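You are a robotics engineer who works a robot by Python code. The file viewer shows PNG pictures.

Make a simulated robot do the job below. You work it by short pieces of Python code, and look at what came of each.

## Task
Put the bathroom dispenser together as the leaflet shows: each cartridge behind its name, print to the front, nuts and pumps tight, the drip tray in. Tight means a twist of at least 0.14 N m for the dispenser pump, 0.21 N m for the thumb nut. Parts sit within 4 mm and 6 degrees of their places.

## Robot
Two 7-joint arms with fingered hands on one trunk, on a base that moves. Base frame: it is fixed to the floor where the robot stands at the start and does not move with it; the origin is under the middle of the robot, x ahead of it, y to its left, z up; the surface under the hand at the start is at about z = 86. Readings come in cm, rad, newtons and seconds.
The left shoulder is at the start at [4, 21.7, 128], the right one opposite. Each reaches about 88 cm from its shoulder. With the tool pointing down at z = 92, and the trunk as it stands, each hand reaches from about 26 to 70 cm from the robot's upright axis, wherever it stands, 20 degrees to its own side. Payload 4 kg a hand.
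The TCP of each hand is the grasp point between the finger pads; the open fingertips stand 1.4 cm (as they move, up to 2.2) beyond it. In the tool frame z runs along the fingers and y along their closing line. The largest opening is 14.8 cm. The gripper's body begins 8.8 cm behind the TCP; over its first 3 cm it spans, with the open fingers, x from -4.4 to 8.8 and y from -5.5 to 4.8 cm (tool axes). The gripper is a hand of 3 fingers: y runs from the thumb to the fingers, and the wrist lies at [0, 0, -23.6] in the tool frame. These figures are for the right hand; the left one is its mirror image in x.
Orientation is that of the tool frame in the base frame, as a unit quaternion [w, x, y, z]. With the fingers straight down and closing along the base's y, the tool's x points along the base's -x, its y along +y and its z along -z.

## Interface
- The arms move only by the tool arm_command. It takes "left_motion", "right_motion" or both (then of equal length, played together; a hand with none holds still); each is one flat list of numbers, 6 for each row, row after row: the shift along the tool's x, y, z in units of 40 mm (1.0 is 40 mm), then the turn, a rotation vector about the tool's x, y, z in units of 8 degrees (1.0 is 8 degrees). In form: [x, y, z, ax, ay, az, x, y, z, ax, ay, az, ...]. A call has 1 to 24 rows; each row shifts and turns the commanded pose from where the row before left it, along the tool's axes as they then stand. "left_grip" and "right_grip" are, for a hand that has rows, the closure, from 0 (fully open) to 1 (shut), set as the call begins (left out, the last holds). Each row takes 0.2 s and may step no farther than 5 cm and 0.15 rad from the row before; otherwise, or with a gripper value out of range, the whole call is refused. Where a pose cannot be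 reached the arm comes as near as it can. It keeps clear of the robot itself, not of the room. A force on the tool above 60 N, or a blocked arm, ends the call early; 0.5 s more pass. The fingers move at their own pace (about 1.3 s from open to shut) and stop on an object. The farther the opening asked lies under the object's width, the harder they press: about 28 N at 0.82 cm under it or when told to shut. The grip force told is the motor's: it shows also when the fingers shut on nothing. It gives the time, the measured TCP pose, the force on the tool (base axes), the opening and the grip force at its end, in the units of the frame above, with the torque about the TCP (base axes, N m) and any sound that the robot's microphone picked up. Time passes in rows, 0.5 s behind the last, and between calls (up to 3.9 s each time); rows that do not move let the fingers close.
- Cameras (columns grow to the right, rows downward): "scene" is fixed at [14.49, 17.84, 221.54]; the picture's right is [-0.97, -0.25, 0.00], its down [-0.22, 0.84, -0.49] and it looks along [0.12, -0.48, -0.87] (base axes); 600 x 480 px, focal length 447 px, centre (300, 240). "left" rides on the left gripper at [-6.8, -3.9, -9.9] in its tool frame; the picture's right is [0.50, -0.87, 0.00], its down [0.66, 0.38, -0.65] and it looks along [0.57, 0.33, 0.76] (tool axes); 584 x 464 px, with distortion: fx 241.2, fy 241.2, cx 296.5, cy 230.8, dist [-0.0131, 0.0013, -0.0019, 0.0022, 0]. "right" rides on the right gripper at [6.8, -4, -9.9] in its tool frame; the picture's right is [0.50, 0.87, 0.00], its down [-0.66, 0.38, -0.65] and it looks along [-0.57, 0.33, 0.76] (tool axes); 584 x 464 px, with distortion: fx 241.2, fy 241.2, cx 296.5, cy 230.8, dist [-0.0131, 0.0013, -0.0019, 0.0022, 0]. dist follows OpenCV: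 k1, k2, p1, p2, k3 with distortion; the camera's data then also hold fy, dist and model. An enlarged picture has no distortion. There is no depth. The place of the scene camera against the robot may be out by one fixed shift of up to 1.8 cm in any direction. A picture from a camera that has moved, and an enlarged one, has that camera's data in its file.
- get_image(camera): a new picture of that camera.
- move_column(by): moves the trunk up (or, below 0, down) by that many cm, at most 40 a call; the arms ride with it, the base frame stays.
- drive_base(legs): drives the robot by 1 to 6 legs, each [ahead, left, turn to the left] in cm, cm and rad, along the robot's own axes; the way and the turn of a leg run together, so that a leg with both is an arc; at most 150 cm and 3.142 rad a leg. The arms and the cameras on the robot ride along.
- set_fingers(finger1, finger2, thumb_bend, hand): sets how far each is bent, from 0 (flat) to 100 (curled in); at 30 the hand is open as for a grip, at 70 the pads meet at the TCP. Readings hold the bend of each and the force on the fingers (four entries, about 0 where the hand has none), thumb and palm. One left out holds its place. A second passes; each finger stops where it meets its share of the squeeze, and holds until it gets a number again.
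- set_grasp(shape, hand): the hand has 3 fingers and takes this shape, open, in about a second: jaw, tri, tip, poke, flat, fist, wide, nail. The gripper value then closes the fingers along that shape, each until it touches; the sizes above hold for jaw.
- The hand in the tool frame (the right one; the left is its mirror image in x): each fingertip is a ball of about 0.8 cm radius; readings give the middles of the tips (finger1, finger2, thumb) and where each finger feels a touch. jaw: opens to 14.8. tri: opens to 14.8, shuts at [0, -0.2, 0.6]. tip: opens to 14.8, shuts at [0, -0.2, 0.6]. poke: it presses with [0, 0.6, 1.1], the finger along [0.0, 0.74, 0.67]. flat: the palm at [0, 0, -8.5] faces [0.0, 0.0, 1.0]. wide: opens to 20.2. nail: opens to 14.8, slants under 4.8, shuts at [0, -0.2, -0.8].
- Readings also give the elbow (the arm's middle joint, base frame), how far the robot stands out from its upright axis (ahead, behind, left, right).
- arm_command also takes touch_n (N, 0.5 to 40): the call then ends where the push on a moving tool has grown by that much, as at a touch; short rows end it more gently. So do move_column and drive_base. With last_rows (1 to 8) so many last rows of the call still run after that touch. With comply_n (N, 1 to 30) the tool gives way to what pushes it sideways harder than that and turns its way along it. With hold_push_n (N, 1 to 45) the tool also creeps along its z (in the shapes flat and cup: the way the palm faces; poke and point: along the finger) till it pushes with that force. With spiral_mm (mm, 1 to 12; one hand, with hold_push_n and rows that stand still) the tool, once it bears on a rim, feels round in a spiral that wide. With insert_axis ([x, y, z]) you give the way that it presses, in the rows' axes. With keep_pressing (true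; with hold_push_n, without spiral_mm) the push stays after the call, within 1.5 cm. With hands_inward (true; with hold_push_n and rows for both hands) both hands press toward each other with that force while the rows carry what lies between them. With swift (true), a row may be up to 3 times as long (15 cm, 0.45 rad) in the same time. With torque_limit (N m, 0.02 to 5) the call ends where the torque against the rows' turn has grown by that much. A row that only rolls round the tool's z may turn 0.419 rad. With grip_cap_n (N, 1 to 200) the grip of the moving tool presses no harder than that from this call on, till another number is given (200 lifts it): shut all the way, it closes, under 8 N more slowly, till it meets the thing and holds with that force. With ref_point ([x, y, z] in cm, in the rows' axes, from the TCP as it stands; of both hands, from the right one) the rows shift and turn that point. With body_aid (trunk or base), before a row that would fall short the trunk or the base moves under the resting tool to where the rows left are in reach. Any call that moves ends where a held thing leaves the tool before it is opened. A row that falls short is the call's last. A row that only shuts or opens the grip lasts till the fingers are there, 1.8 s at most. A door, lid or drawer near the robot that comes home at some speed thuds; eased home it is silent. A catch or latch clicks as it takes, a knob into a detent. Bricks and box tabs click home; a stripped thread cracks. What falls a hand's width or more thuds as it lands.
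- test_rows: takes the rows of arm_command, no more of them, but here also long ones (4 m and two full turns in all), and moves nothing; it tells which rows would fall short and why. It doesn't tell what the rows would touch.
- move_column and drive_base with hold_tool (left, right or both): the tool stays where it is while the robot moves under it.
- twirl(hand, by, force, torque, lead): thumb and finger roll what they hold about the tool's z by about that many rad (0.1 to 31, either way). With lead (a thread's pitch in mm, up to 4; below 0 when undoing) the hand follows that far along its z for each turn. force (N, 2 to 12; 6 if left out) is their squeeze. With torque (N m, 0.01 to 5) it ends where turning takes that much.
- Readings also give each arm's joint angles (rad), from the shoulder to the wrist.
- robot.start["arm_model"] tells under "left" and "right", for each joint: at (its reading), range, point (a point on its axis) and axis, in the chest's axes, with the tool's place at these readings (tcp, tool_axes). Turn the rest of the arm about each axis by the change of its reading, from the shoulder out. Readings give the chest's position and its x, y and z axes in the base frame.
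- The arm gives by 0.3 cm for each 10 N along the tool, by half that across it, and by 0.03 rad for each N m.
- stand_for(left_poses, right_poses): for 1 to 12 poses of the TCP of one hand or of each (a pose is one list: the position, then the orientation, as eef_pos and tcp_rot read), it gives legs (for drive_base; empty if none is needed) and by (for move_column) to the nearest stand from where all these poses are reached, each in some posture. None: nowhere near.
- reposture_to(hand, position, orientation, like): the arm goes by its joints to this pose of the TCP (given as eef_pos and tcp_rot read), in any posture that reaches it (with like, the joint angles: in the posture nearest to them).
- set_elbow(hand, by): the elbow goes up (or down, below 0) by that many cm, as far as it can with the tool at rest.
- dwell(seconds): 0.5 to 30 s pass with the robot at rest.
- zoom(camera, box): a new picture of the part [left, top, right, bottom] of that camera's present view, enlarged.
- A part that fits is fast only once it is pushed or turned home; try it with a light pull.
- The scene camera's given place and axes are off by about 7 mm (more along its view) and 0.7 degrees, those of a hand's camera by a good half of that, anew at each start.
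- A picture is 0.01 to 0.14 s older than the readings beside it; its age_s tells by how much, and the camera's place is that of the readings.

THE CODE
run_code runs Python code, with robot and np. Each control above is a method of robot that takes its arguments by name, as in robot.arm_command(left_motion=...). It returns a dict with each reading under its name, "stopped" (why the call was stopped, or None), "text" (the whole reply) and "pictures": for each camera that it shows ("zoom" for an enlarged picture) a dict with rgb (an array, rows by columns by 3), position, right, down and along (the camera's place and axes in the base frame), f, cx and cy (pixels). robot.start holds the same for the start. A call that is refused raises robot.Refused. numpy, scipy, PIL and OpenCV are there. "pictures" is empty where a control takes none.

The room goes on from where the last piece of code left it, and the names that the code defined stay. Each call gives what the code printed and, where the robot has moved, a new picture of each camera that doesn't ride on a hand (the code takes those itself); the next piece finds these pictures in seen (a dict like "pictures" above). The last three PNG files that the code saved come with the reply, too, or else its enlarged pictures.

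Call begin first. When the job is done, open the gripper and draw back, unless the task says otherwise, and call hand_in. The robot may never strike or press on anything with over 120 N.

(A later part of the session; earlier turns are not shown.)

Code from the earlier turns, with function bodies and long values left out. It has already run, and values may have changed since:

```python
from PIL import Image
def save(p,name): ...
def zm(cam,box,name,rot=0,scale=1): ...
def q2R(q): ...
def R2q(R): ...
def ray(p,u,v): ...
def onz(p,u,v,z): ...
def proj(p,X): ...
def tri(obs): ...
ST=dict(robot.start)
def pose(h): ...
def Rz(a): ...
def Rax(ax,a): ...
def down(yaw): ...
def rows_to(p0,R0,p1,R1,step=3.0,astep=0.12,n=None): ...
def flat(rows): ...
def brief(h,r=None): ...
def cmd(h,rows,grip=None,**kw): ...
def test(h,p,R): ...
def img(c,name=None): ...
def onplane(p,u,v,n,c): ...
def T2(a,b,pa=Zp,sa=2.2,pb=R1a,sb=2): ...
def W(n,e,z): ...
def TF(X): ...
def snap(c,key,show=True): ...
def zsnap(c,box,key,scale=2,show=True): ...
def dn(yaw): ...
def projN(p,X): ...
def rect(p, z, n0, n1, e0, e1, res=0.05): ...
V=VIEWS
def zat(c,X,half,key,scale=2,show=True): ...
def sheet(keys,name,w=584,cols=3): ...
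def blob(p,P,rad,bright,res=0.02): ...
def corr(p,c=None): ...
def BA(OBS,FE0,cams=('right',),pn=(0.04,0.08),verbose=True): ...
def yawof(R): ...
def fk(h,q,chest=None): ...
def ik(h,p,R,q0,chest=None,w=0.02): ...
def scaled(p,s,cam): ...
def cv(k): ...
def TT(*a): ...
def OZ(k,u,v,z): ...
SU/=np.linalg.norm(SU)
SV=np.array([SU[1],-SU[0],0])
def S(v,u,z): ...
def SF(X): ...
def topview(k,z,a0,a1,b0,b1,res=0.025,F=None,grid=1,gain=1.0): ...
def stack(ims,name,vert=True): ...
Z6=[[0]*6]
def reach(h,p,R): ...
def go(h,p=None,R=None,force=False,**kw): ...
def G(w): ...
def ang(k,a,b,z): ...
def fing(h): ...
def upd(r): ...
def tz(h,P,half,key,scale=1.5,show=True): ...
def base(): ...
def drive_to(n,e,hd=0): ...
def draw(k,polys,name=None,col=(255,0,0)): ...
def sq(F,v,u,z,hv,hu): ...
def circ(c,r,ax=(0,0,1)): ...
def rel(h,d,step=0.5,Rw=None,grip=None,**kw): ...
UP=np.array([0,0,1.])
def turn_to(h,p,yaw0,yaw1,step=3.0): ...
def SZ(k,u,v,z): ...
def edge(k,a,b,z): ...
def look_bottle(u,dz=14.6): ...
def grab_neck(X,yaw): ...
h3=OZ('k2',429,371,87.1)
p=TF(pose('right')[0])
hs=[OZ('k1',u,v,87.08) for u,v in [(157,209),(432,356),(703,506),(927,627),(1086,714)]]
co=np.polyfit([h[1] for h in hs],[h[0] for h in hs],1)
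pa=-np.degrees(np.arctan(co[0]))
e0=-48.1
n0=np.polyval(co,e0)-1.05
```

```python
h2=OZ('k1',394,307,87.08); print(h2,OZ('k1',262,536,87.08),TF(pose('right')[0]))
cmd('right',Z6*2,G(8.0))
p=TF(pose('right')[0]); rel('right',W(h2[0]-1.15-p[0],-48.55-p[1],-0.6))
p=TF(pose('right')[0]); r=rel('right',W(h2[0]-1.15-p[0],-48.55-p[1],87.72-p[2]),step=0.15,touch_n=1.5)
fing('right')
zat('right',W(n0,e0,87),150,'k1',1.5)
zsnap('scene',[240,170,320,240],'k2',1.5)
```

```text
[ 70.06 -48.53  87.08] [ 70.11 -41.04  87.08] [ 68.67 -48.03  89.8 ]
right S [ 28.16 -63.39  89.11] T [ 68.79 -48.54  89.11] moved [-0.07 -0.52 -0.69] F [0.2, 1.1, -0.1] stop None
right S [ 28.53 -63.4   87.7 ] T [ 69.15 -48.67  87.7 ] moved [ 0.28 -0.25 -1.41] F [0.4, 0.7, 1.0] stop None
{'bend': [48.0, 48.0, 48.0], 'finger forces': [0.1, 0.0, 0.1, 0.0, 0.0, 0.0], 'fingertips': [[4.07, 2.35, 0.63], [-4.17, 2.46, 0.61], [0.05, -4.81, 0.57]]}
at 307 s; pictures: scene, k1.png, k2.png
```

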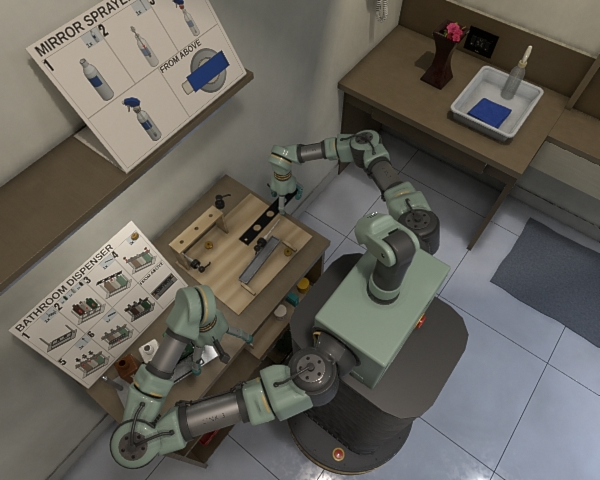

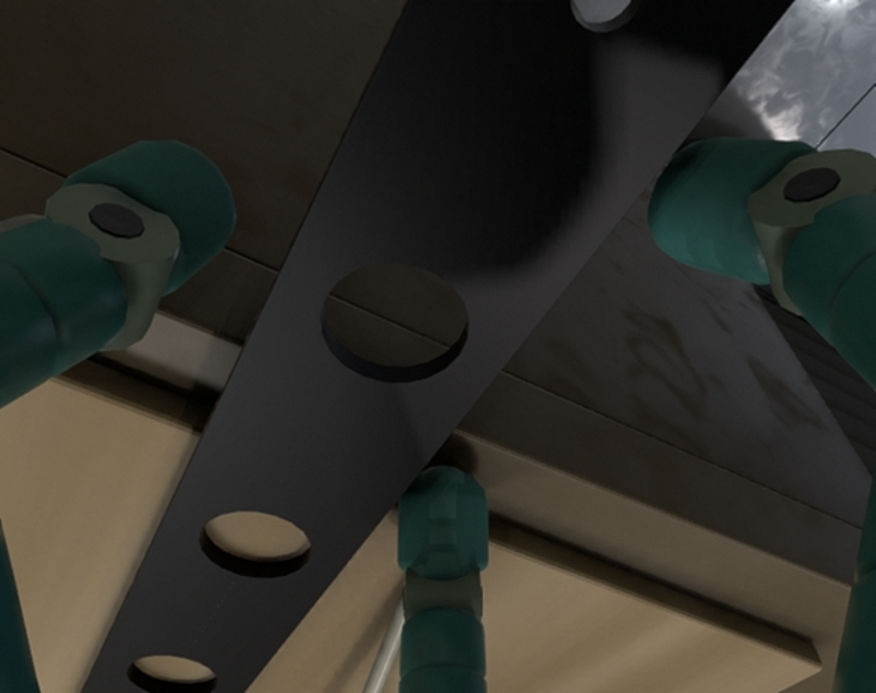

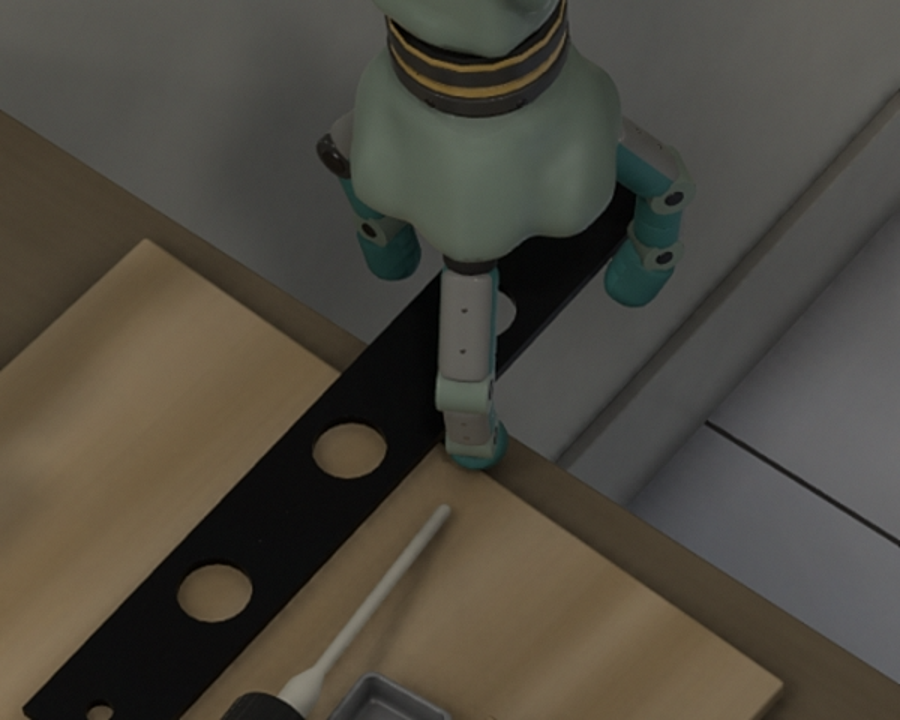

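```python
print(OZ('k1',398,314,87.08))
rel('right',W(-0.12,0.1,0))
for w in [7.2,6.7,6.2]:
    cmd('right',Z6*3,G(w),grip_cap_n=7); print(w,ST['right_grip_width'],ST['right_finger_force'],ST['right_mean force']); fing('right')
cmd('right',Z6*5,1.0,grip_cap_n=7); print(ST['right_grip_width'],ST['right_finger_force'],ST['right_mean force']); fing('right')
zat('right',W(n0,e0,87),150,'k1',1.5)
zsnap('scene',[220,170,320,255],'k2',1.5)
```

```text
[ 69.87 -48.52  87.08]
right S [ 28.36 -63.32  87.59] T [ 69.01 -48.54  87.59] moved [-0.08  0.17 -0.11] F [-0.6, -0.5, 0.6] stop None
7.2 7.21 0.0 [0.23, 0.1, -0.06]
{'bend': [51.0, 51.0, 50.0], 'finger forces': [0.0, 0.0, 0.0, 0.1, 0.0, 0.0], 'fingertips': [[3.75, 2.19, 0.57], [-3.87, 2.22, 0.61], [0.04, -4.35, 0.57]]}
6.7 6.61 0.0 [0.07, 0.08, 0.2]
{'bend': [52.0, 52.0, 52.0], 'finger forces': [0.0, 0.1, 0.0, 0.0, 0.1, 0.0], 'fingertips': [[3.54, 1.98, 0.59], [-3.55, 2.11, 0.6], [0.0, -4.08, 0.68]]}
6.2 5.95 1.3 [-0.1, 0.1, 0.35]
{'bend': [55.0, 55.0, 53.0], 'finger forces': [0.7, 0.9, 0.1, 0.0, 1.2, 0.1], 'fingertips': [[3.08, 1.85, 0.57], [-3.12, 1.84, 0.43], [0.01, -4.0, 0.65]], 'touch': [[3.18, 1.14, 0.59], [-3.21, 1.21, 0.48], [0.04, -3.22, 0.6]]}
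5.59 7.2 [-0.3, 0.12, 0.3]
{'bend': [58.0, 57.0, 54.0], 'finger forces': [3.9, 4.7, 0.0, 0.0, 8.1, 0.0], 'fingertips': [[2.72, 1.73, 0.49], [-2.73, 1.82, 0.54], [-0.02, -3.83, 0.62]], 'touch': [[2.59, 1.12, 0.49], [-2.69, 1.22, 0.49], [-0.1, -3.26, 0.58]]}
at 312 s; pictures: scene, k1.png, k2.png
```

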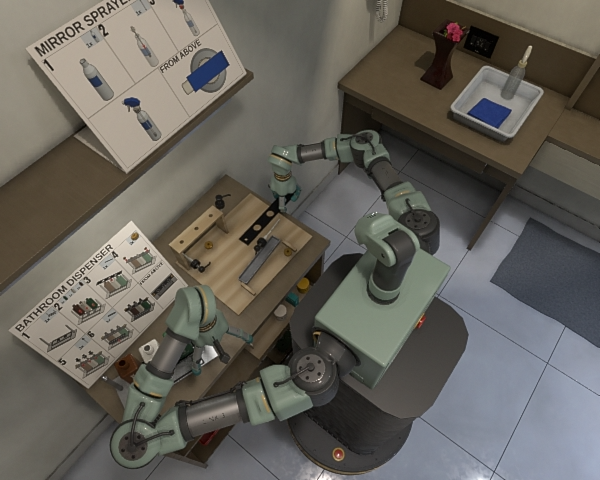

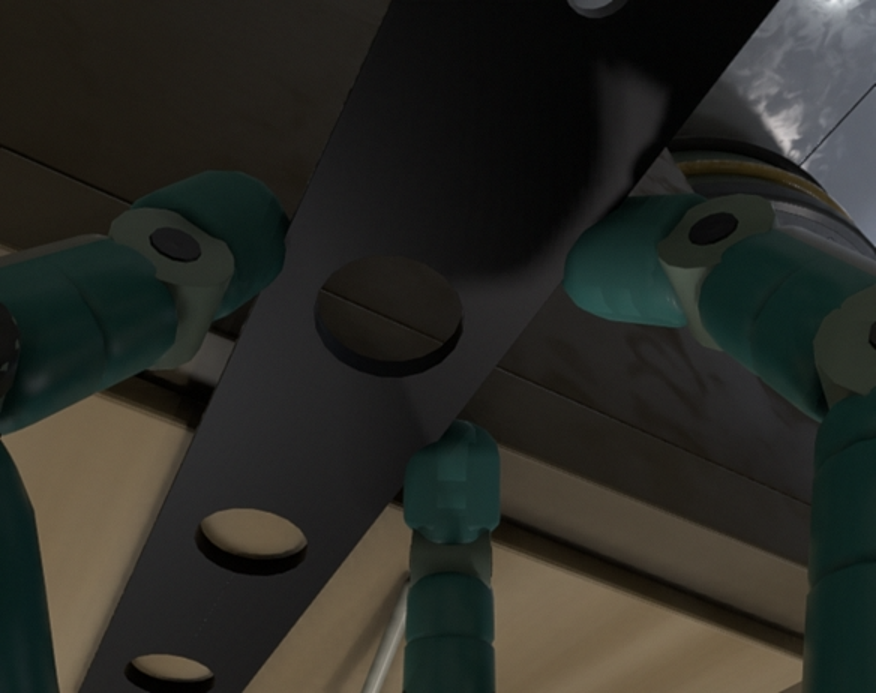

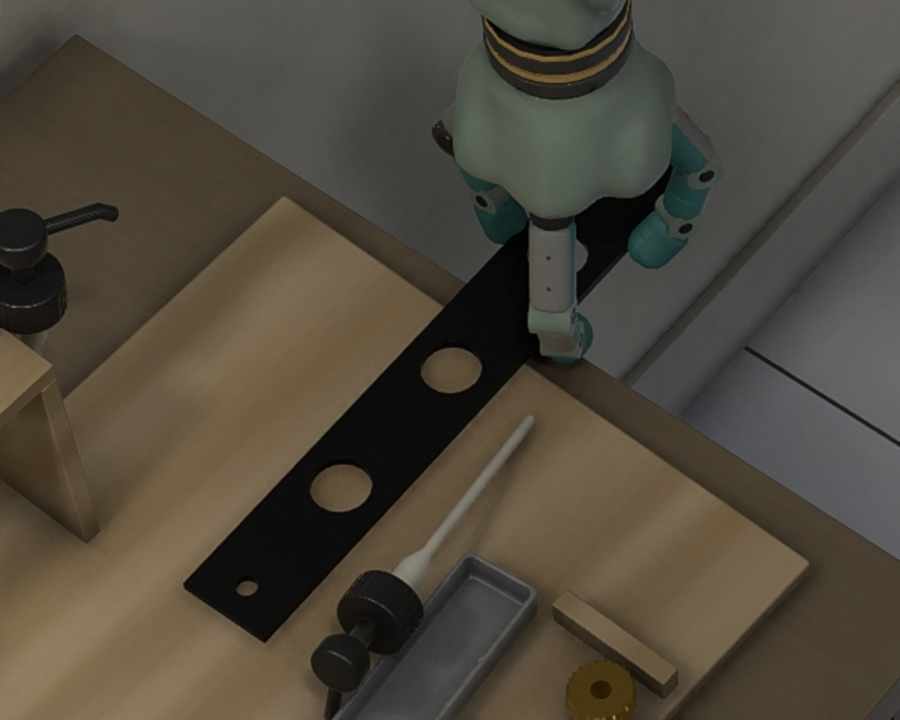

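```python
cmd('right',Z6*5,1.0,grip_cap_n=11); print(ST['right_grip_width'],ST['right_finger_force'],ST['right_mean force']); fing('right')
tz('right',[-2,-1,0.6],150,'m0',1.3,False)
rel('right',UP*1.3,step=0.3); fing('right')
rel('right',W(0,3,0.2),step=0.5)
upd(robot.dwell(seconds=2)); print(ST['right_mean force'],ST['right_ft_torque']); fing('right')
tz('right',[-2,-1,0.6],150,'m1',1.3,False); sheet(['m0','m1'],'s.png',759,2)
zsnap('scene',[220,170,320,255],'k2',1.5)
```

```text
5.51 11.1 [-0.56, -0.08, 0.23]
{'bend': [58.0, 58.0, 54.0], 'finger forces': [6.5, 7.1, 0.0, 0.0, 13.1, 0.0], 'fingertips': [[2.6, 1.57, 0.45], [-2.61, 1.79, 0.51], [-0.02, -3.83, 0.62]], 'touch': [[2.55, 1.0, 0.56], [-2.63, 1.17, 0.5], [0.03, -3.29, 0.61]]}
right S [ 28.16 -63.47  89.01] T [ 68.77 -48.62  89.01] moved [-0.23  0.03  1.43] F [-0.3, 0.6, -1.5] stop None
{'bend': [58.0, 58.0, 53.0], 'finger forces': [7.3, 7.0, 0.0, 0.1, 14.3, 0.0], 'fingertips': [[2.54, 1.59, 0.52], [-2.73, 1.6, 0.49], [-0.09, -3.9, 0.54]], 'touch': [[2.66, 0.99, 0.52], [-2.71, 0.96, 0.48], [0.02, -3.39, 0.62]]}
right S [ 27.16 -60.54  89.16] T [ 68.74 -45.52  89.16] moved [1.17 2.87 0.15] F [0.7, 0.5, -1.5] stop None
[-0.14, 0.02, -1.4] [-0.11, 0.09, 0.02]
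{'bend': [58.0, 58.0, 53.0], 'finger forces': [7.4, 7.0, 0.0, 0.0, 14.2, 0.0], 'fingertips': [[2.54, 1.59, 0.52], [-2.73, 1.6, 0.49], [-0.09, -3.9, 0.54]], 'touch': [[2.57, 0.96, 0.47], [-2.72, 1.01, 0.52], [-0.04, -3.48, 0.61]]}
at 319 s; pictures: scene, s.png, k2.png
```

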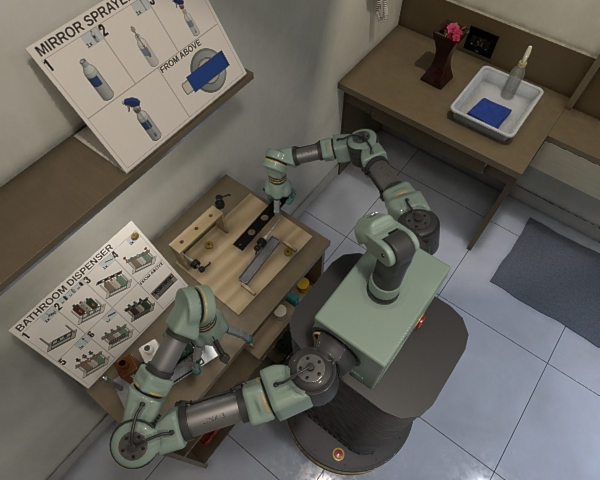

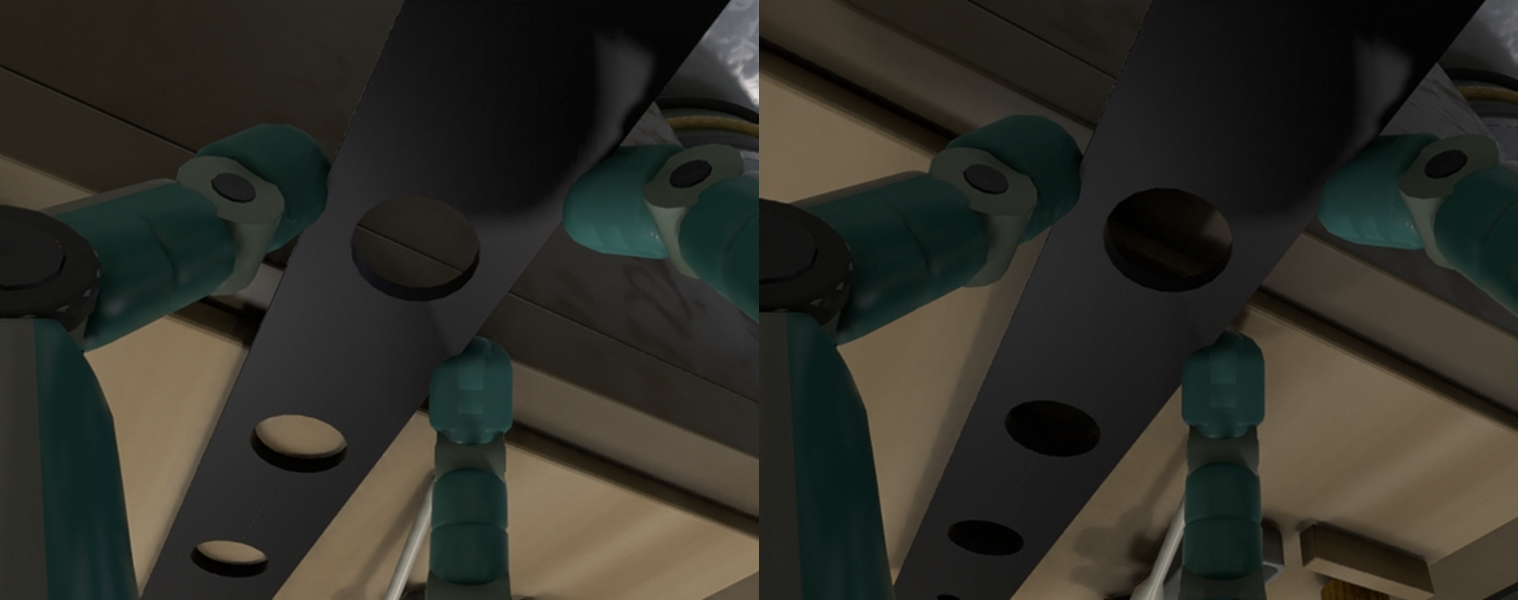

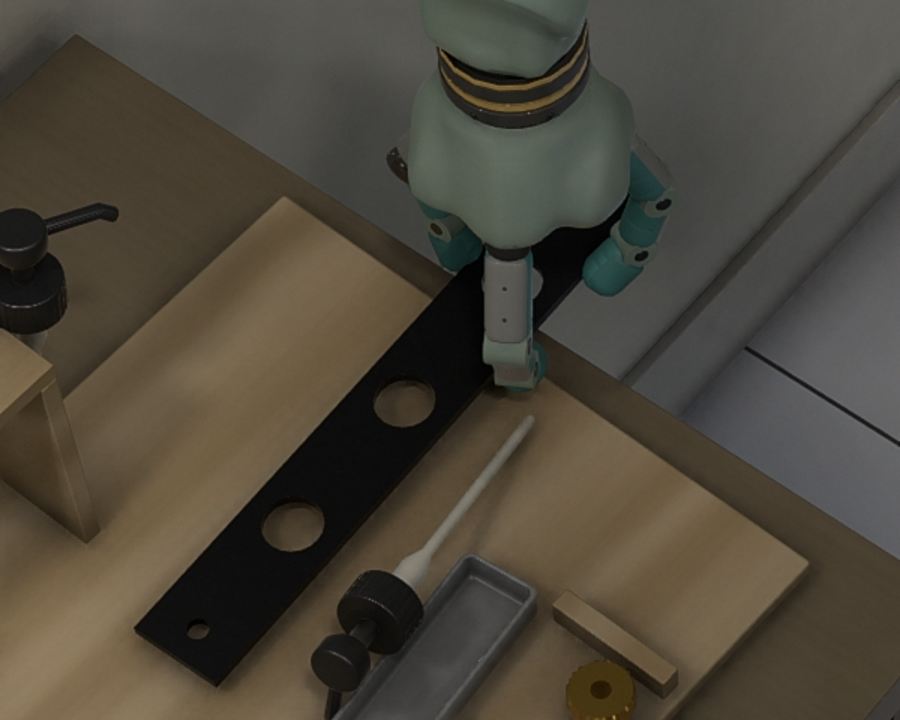

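```python
upd(robot.dwell(seconds=12)); print(ST['right_mean force'],ST['right_ft_torque']); fing('right')
tz('right',[-2,-1,0.6],150,'m2',1.3,False)
a=V['m1']['rgb'].copy(); b=V['m2']['rgb']; a[...,1]=b[...,1]; a[...,2]=b[...,2]
Image.fromarray((255*(a/255.)**0.6).astype(np.uint8)).save('s.png')
zsnap('scene',[220,170,320,255],'k3',1.5)
print(TT(('k3',404,402),('m2',1052-759,428)),TT(('k3',293,524),('m2',985-759,538)))
```

```text
[-0.01, 0.1, -1.47] [-0.06, 0.05, 0.04]
{'bend': [58.0, 58.0, 53.0], 'finger forces': [7.3, 6.9, 0.0, 0.0, 14.3, 0.0], 'fingertips': [[2.54, 1.59, 0.52], [-2.73, 1.6, 0.49], [-0.09, -3.9, 0.54]], 'touch': [[2.56, 1.0, 0.52], [-2.77, 1.07, 0.51], [0.09, -3.39, 0.62]]}
(array([ 69.92, -38.  ,  88.45]), array([0.06, 0.06])) (array([ 69.85, -30.64,  88.3 ]), array([0.07, 0.07]))
at 331 s; pictures: scene, s.png, k3.png
```

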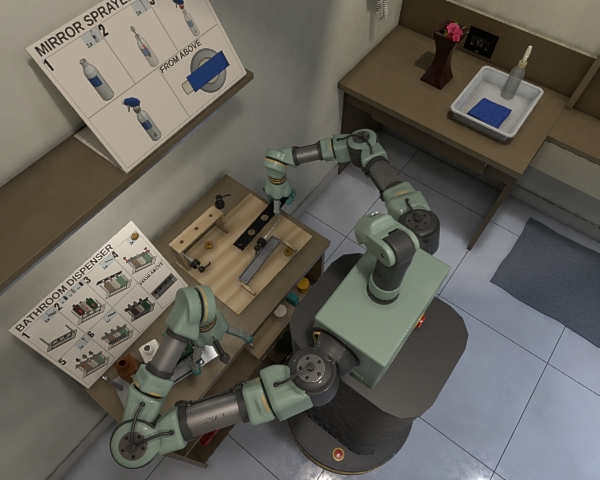

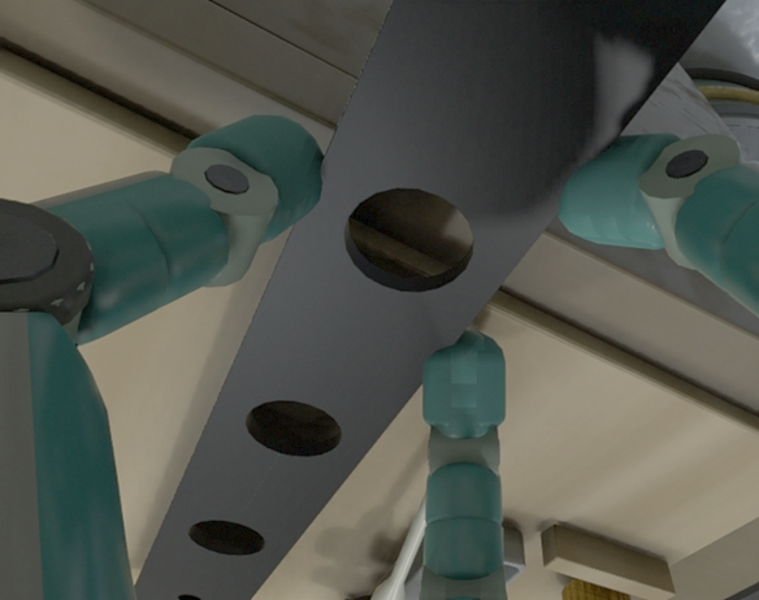

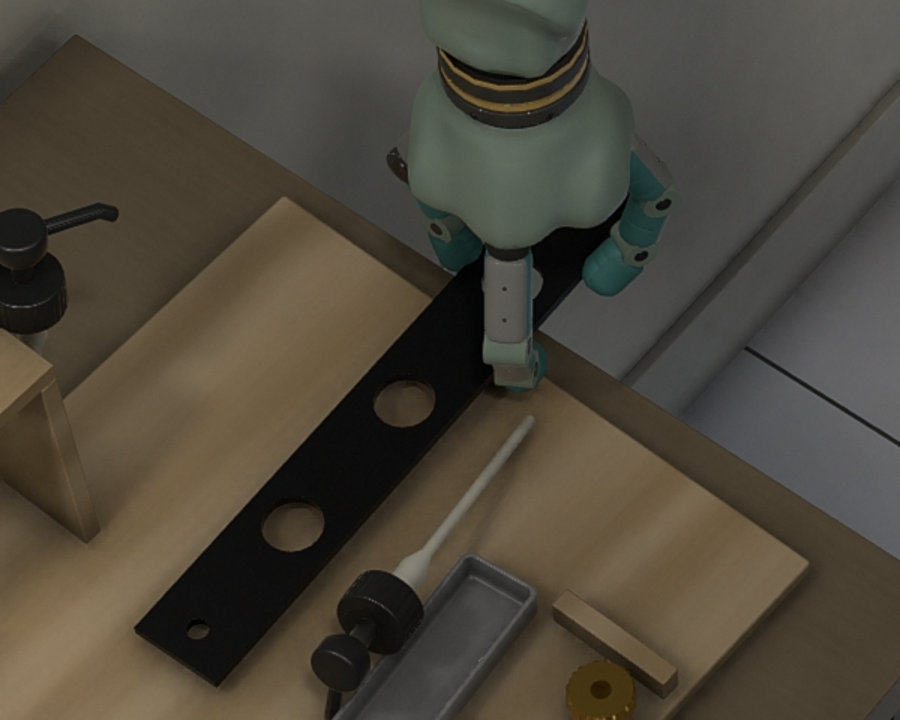

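```python
t,R=pose('right')
h3w=W(69.92,-38.0,88.45); ax=W(-0.04,7.36,-0.15); ax/=np.linalg.norm(ax)
bx=np.cross(ax,UP); bx/=np.linalg.norm(bx); Rp=np.stack([bx,ax,np.cross(bx,ax)],1)
PL_R=R.T@Rp; PL_p=R.T@(h3w-t); print(PL_p)
RS=np.stack([SV,SU,UP],1)
def plate_tcp(v,u,z):
    Rt=RS@PL_R.T; return S(v,u,z)-Rt@PL_p,Rt
go('right',W(68,-44,97),R,step=1)
go('right',W(60,-36,107),R,step=1.5)
go('right',W(58,-27,108),plate_tcp(0,0,105)[1],step=1.5,astep=0.05); fing('right')
drive_to(12,16); fing('right')
go('right',*plate_tcp(0,0,105),step=1.5); fing('right')
go('left',W(47,40,106),dn(180))
def plate_look(z,show=True):
    ho=[(circ(S(0,u,z),r),(0,255,0)) for u,r in [(-13.5,.45),(-7.4,1.275),(0,1.275),(7.4,1.275),(13.5,.45)]]
    nk=[circ(S(0,u,102.1),1.1) for u in(-7.4,0,7.4)]+[circ(S(0,u,101.45),0.35) for u in(-13.5,13.5)]
    zat('right',S(0,-6,z),215,'vright',2.2,False); draw('vright',ho+nk)
    zat('left',S(0,5,z),120,'vleft',2.2,False); draw('vleft',ho+nk)
    zat('scene',S(0,1,z),62,'vscene',2.2,False); draw('vscene',ho+nk)
plate_look(105)
```

```text
[-7.52 -1.13  0.75]
right p [ 45.73 -66.88  97.11] z [-0.  0. -1.] y [-0.92  0.39  0.  ] F [0.6, 0.6, -1.3] T [-0.13, 0.08, -0.01] w 5.55 gf 11.4 stop None
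   err [-0.02 -0.05  0.11] deg 0.06
right p [ 41.6  -56.32 106.95] z [ 0.  0. -1.] y [-0.92  0.39  0.  ] F [-0.7, 0.5, -2.3] T [-0.14, 0.09, -0.02] w 5.53 gf 10.9 stop None
   err [ 0.14  0.05 -0.05] deg 0.13
right p [ 43.03 -47.2  108.05] z [ 0.01  0.02 -1.  ] y [-0.75  0.66  0.  ] F [0.0, 0.4, -1.9] T [-0.06, 0.06, -0.06] w 5.55 gf 10.8 stop None
   err [-0.06  0.09  0.05] deg 0.36
{'bend': [59.0, 58.0, 53.0], 'finger forces': [7.4, 6.9, 0.0, 0.0, 14.2, 0.1], 'fingertips': [[2.54, 1.59, 0.52], [-2.59, 1.56, 0.53], [-0.09, -3.9, 0.54]], 'touch': [[2.62, 1.0, 0.46], [-2.67, 0.97, 0.51], [-0.03, -3.36, 0.59]]}
base [11.99 16.64  0.18] None [52.4, 27.6, 59.1, 43.3]
{'bend': [59.0, 58.0, 53.0], 'finger forces': [7.3, 7.0, 0.0, 0.0, 14.3, 0.0], 'fingertips': [[2.54, 1.59, 0.52], [-2.59, 1.56, 0.53], [-0.09, -3.9, 0.54]], 'touch': [[2.59, 0.86, 0.52], [-2.69, 0.98, 0.44], [0.03, -3.4, 0.64]]}
right p [ 59.21  -9.81 105.42] z [ 0.01  0.02 -1.  ] y [-0.74  0.67  0.  ] F [0.3, 0.7, -2.4] T [-0.08, 0.09, -0.05] w 5.55 gf 10.9 stop None
   err [ 0.02  0.08 -0.15] deg 0.21
{'bend': [59.0, 58.0, 53.0], 'finger forces': [7.1, 6.8, 0.0, 0.0, 14.2, 0.0], 'fingertips': [[2.54, 1.59, 0.52], [-2.59, 1.56, 0.53], [-0.09, -3.9, 0.54]], 'touch': [[2.58, 1.03, 0.57], [-2.63, 0.99, 0.48], [-0.05, -3.39, 0.64]]}
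left p [ 58.79  18.64 105.8 ] z [ 0. -0. -1.] y [-0.38 -0.92 -0.  ] F [-1.3, 1.0, -0.3] T [-0.02, -0.03, -0.02] w 14.81 gf 0.0 stop None
   err [-0.01 -0.12 -0.2 ] deg 0.24
at 345 s; pictures: scene, vright.png, vleft.png, vscene.png
```

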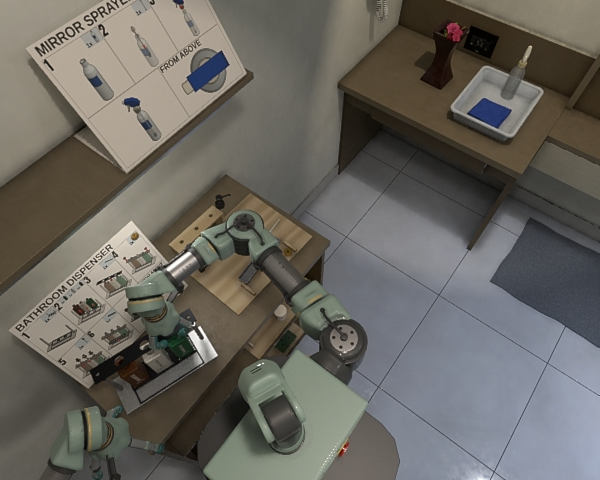

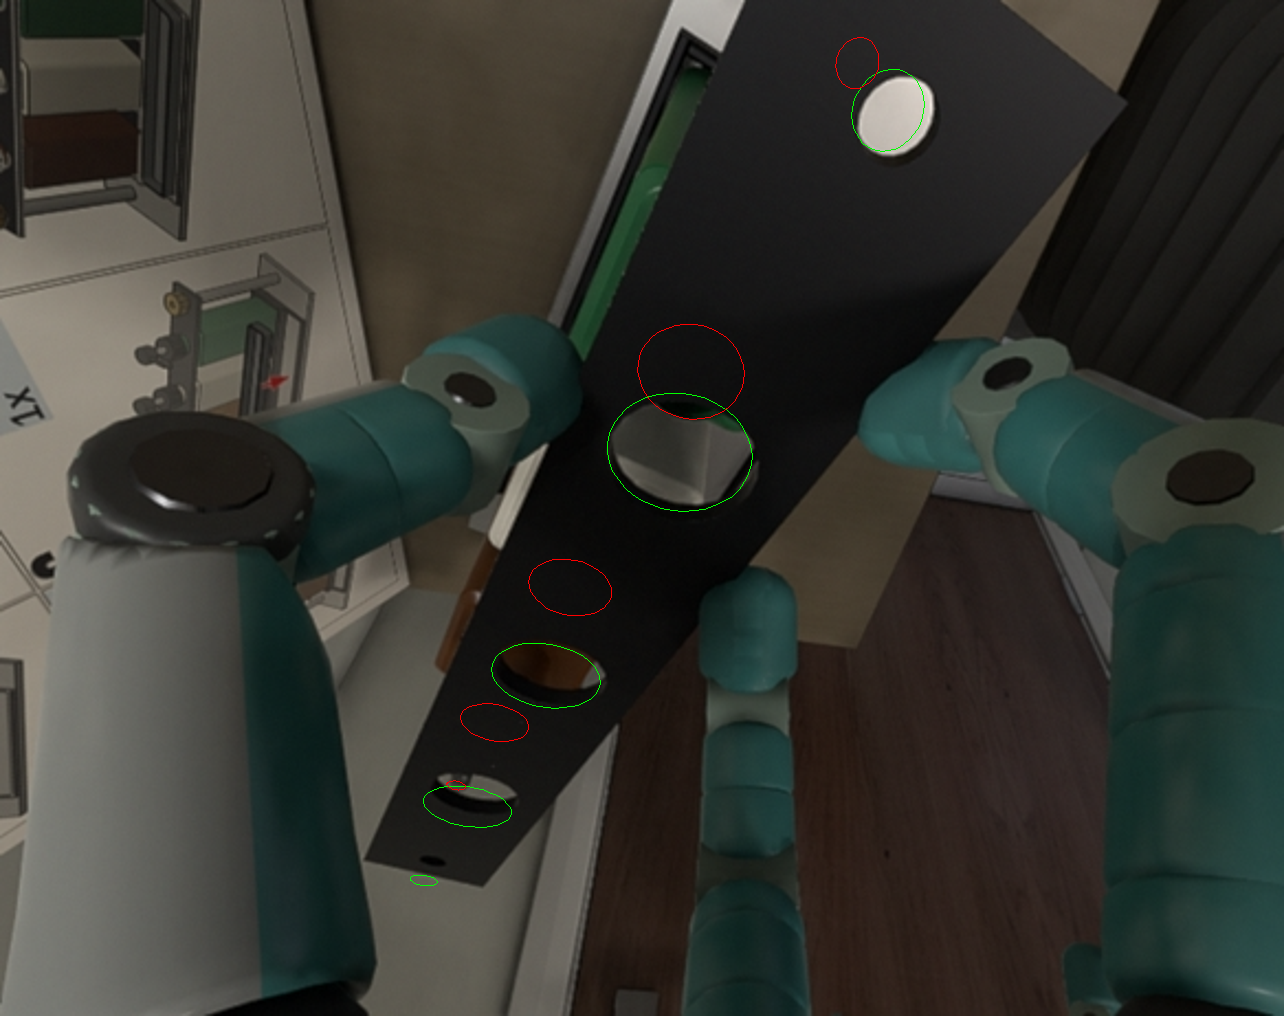

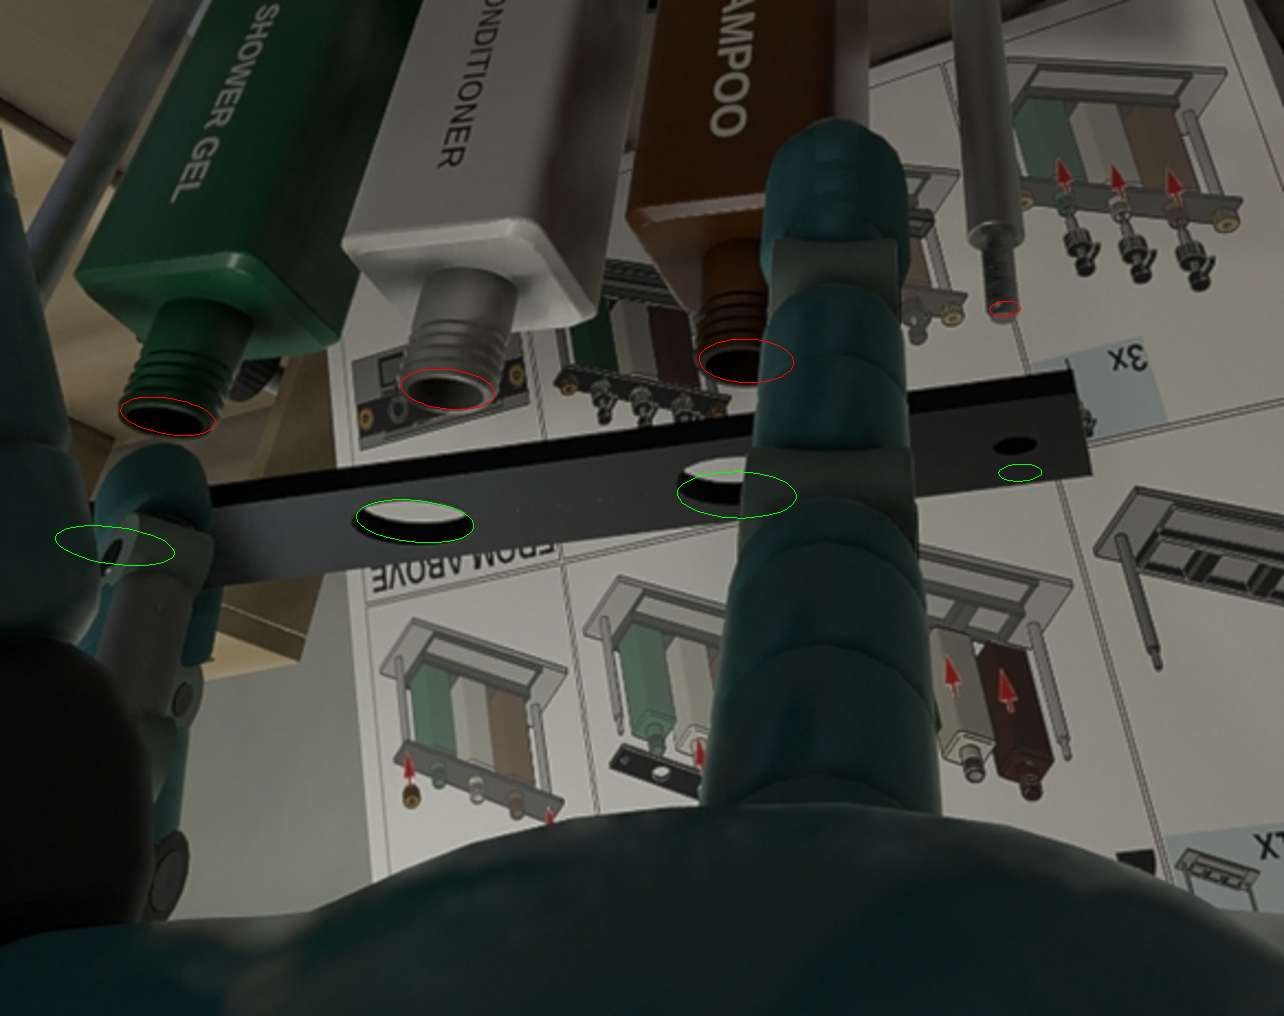

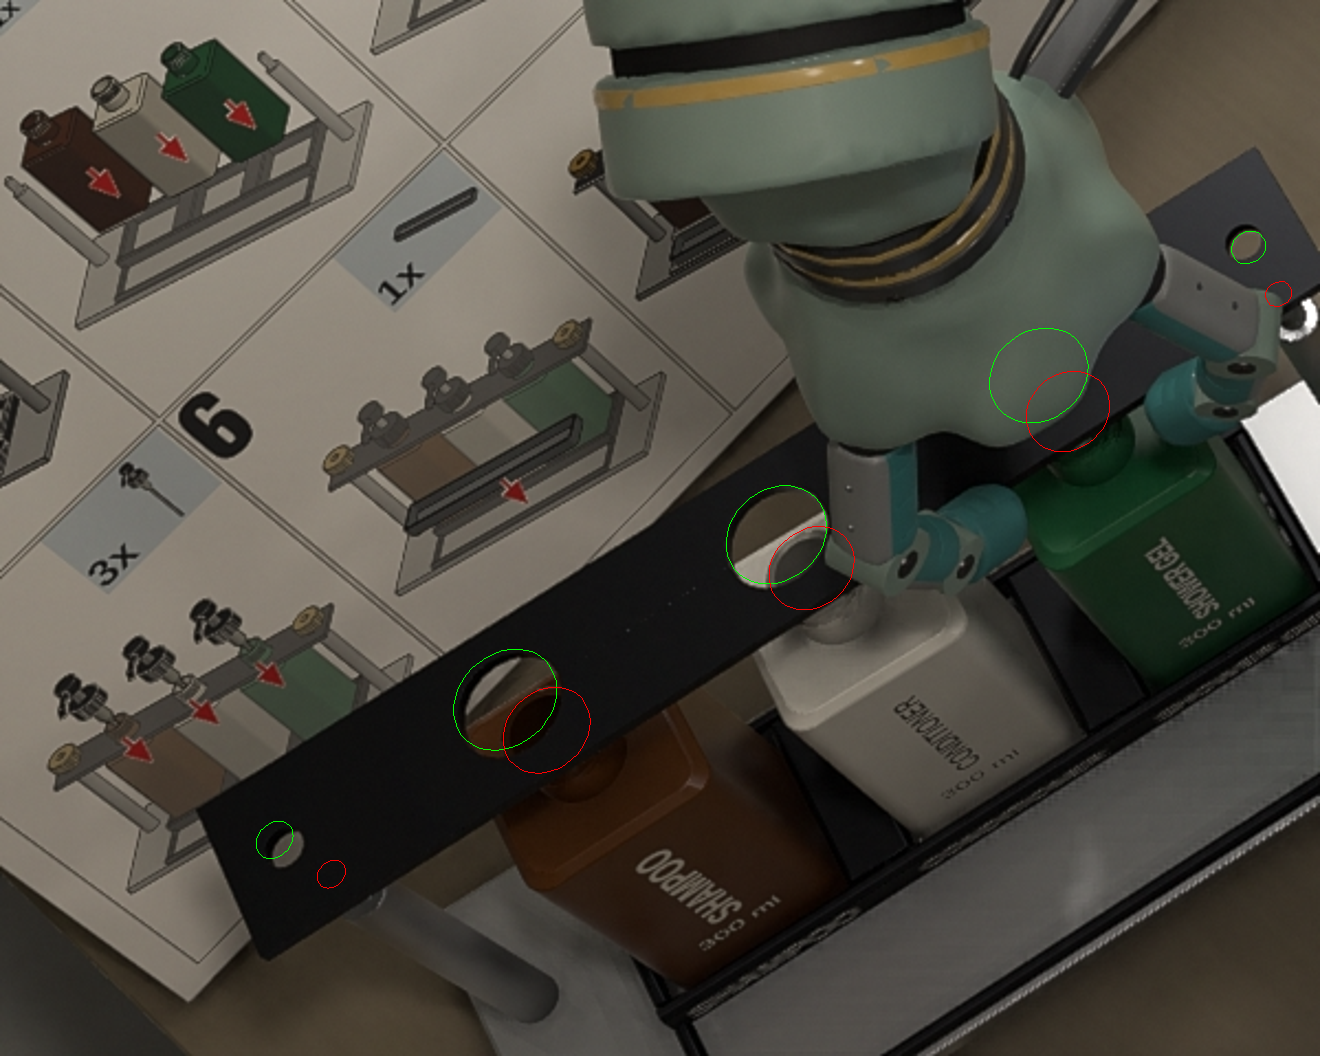

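```python
def TS(*a):
    X,er=tri([(cv(k),u,v) for k,u,v in a]); return SF(X),np.round(er,2)
H1=TS(('vright',895,117),('vscene',1244,243)); H5=TS(('vright',432,861),('vleft',1015,446),('vscene',283,845)); H3=TS(('vright',549,674),('vleft',412,523),('vscene',779,537))
print(H1,H3,H5)
print(TS(('vright',365,859),('vleft',1092,475),('vscene',197,810)),TS(('vright',483,886),('vleft',1078,395),('vscene',261,953)))
print('stud check',SZ('vleft',1003,314,101.45),TS(('vleft',1003,314),('vright',461,779)))
```

```text
(array([ -0.01, -13.5 , 105.4 ]), array([0.03, 0.03])) (array([ -0.05,  -0.05, 104.98]), array([0.05, 0.05, 0.05])) (array([ -0.  ,  13.46, 104.41]), array([0.08, 0.05, 0.06]))
(array([  2.11,  14.94, 104.29]), array([0.12, 0.08, 0.07])) (array([ -2.18,  14.94, 104.37]), array([0.13, 0.09, 0.04]))
stud check [  0.23  13.42 101.45] (array([ -0.  ,  13.36, 101.39]), array([0.17, 0.17]))
at 345 s; pictures: none, as the robot has not moved
```

```python
rel('right',-UP*2.25+SU*0.03,Rw=Rax(SV,2.1)@Rax(SU,-0.6),step=0.5)
def plate_look(z):
    ho=[(circ(S(0,u,z),r),(0,255,0)) for u,r in [(-13.5,.5),(-7.4,1.3),(0,1.3),(7.4,1.3),(13.5,.5)]]
    nk=[circ(S(0,u,102.1),1.1) for u in(-7.4,0,7.4)]+[circ(S(0,u,101.45),0.35) for u in(-13.5,13.5)]
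    zat('right',S(0,-6,z),215,'vright',1.8,False); draw('vright',ho+nk)
    zat('left',S(0,5,z),120,'vleft',1.8,False); draw('vleft',ho+nk)
    zat('scene',S(0,1,z),62,'vscene',1.8,False); draw('vscene',ho+nk)
plate_look(102.9)
```

```text
right S [ -1.23  -7.46 103.48] T [ 58.43  13.78 103.48] moved [ 0.01  0.   -1.95] F [-0.4, -0.1, -2.0] stop None
at 346 s; pictures: scene, vright.png, vleft.png, vscene.png
```

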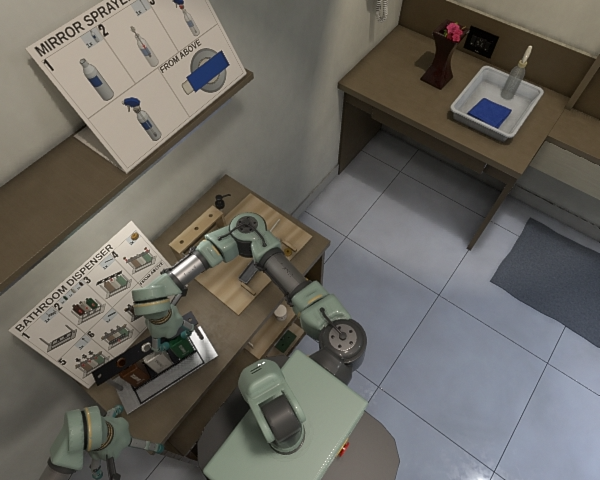

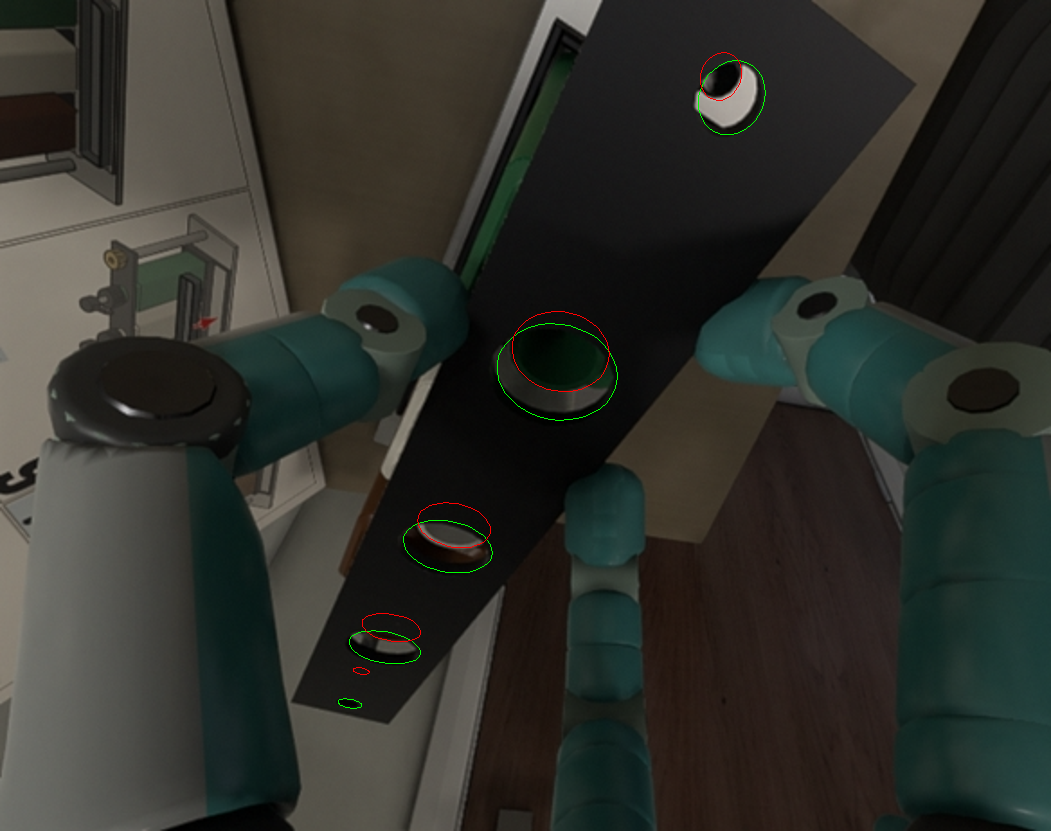

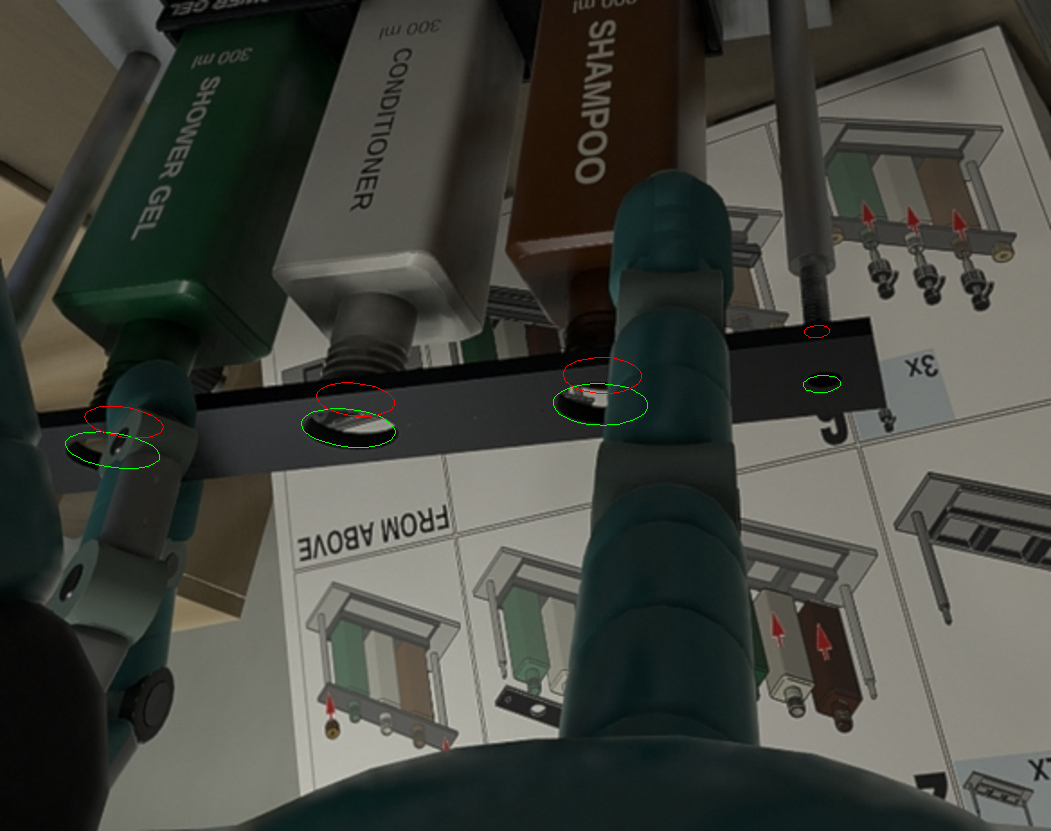

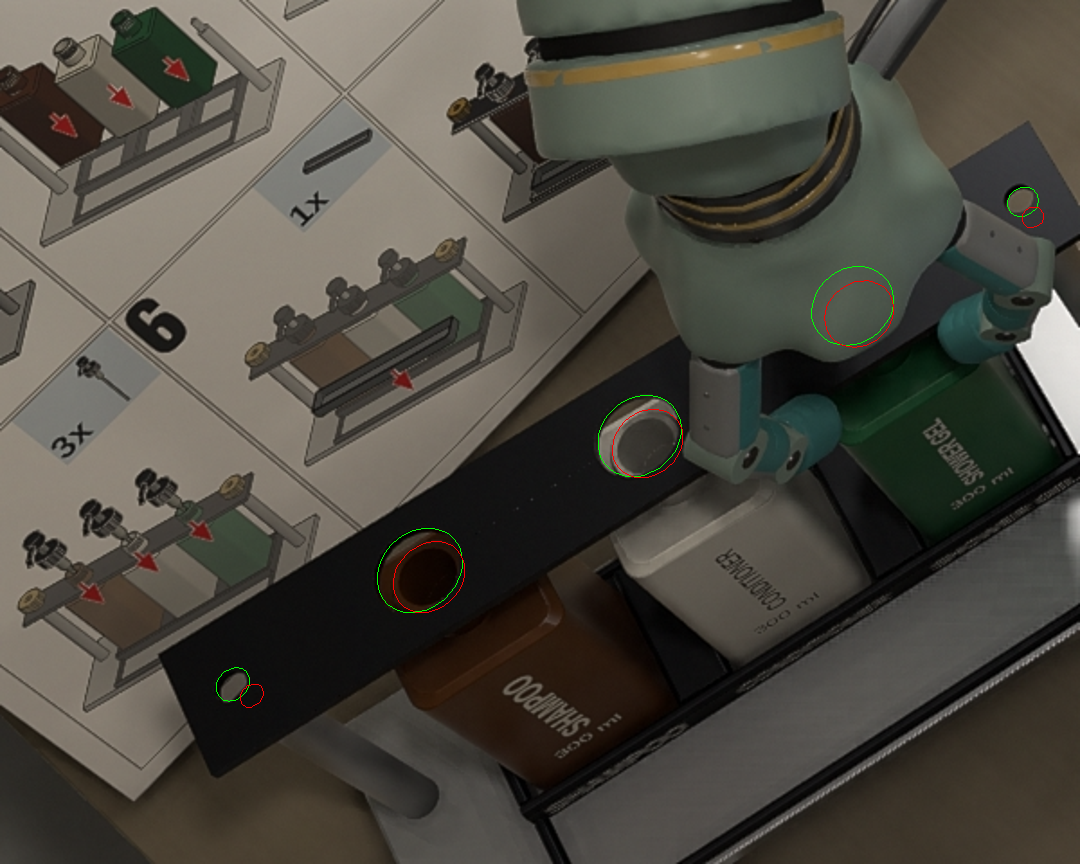

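```python
r=rel('right',-UP*1.2,step=0.15,touch_n=1.5); fing('right')
if not r['stopped']:
    r=rel('right',-UP*2.0,step=0.15,touch_n=2); fing('right')
zt=pose('right')[0][2]-0.5
plate_look(zt)
```

```text
right S [ -1.1   -7.45 102.17] T [ 58.56  13.75 102.17] moved [ 0.11 -0.08 -1.31] F [0.6, 0.3, -1.1] stop None
{'bend': [59.0, 58.0, 53.0], 'finger forces': [7.4, 7.2, 0.1, 0.0, 13.8, 0.1], 'fingertips': [[2.52, 1.51, 0.4], [-2.59, 1.56, 0.53], [-0.09, -3.9, 0.54]], 'touch': [[2.61, 1.01, 0.53], [-2.54, 0.98, 0.48], [0.04, -3.34, 0.62]]}
right S [ -1.23  -7.5  100.77] T [ 58.41  13.75 100.77] moved [-0.14  0.05 -1.4 ] F [-0.8, 0.5, -0.3] stop stopped in row 13 (right hand): the force on the tool changed by as much as was asked; the commanded pose now lies on the row's line, as far along as the tool got
{'bend': [58.0, 59.0, 53.0], 'finger forces': [6.3, 7.1, 0.1, 0.0, 13.4, 0.1], 'fingertips': [[2.65, 1.47, 0.42], [-2.61, 1.56, 0.56], [-0.09, -3.9, 0.54]], 'touch': [[2.57, 0.99, 0.47], [-2.5, 1.03, 0.7], [0.05, -3.49, 0.53]]}
at 352 s; pictures: scene, vright.png, vleft.png, vscene.png
```

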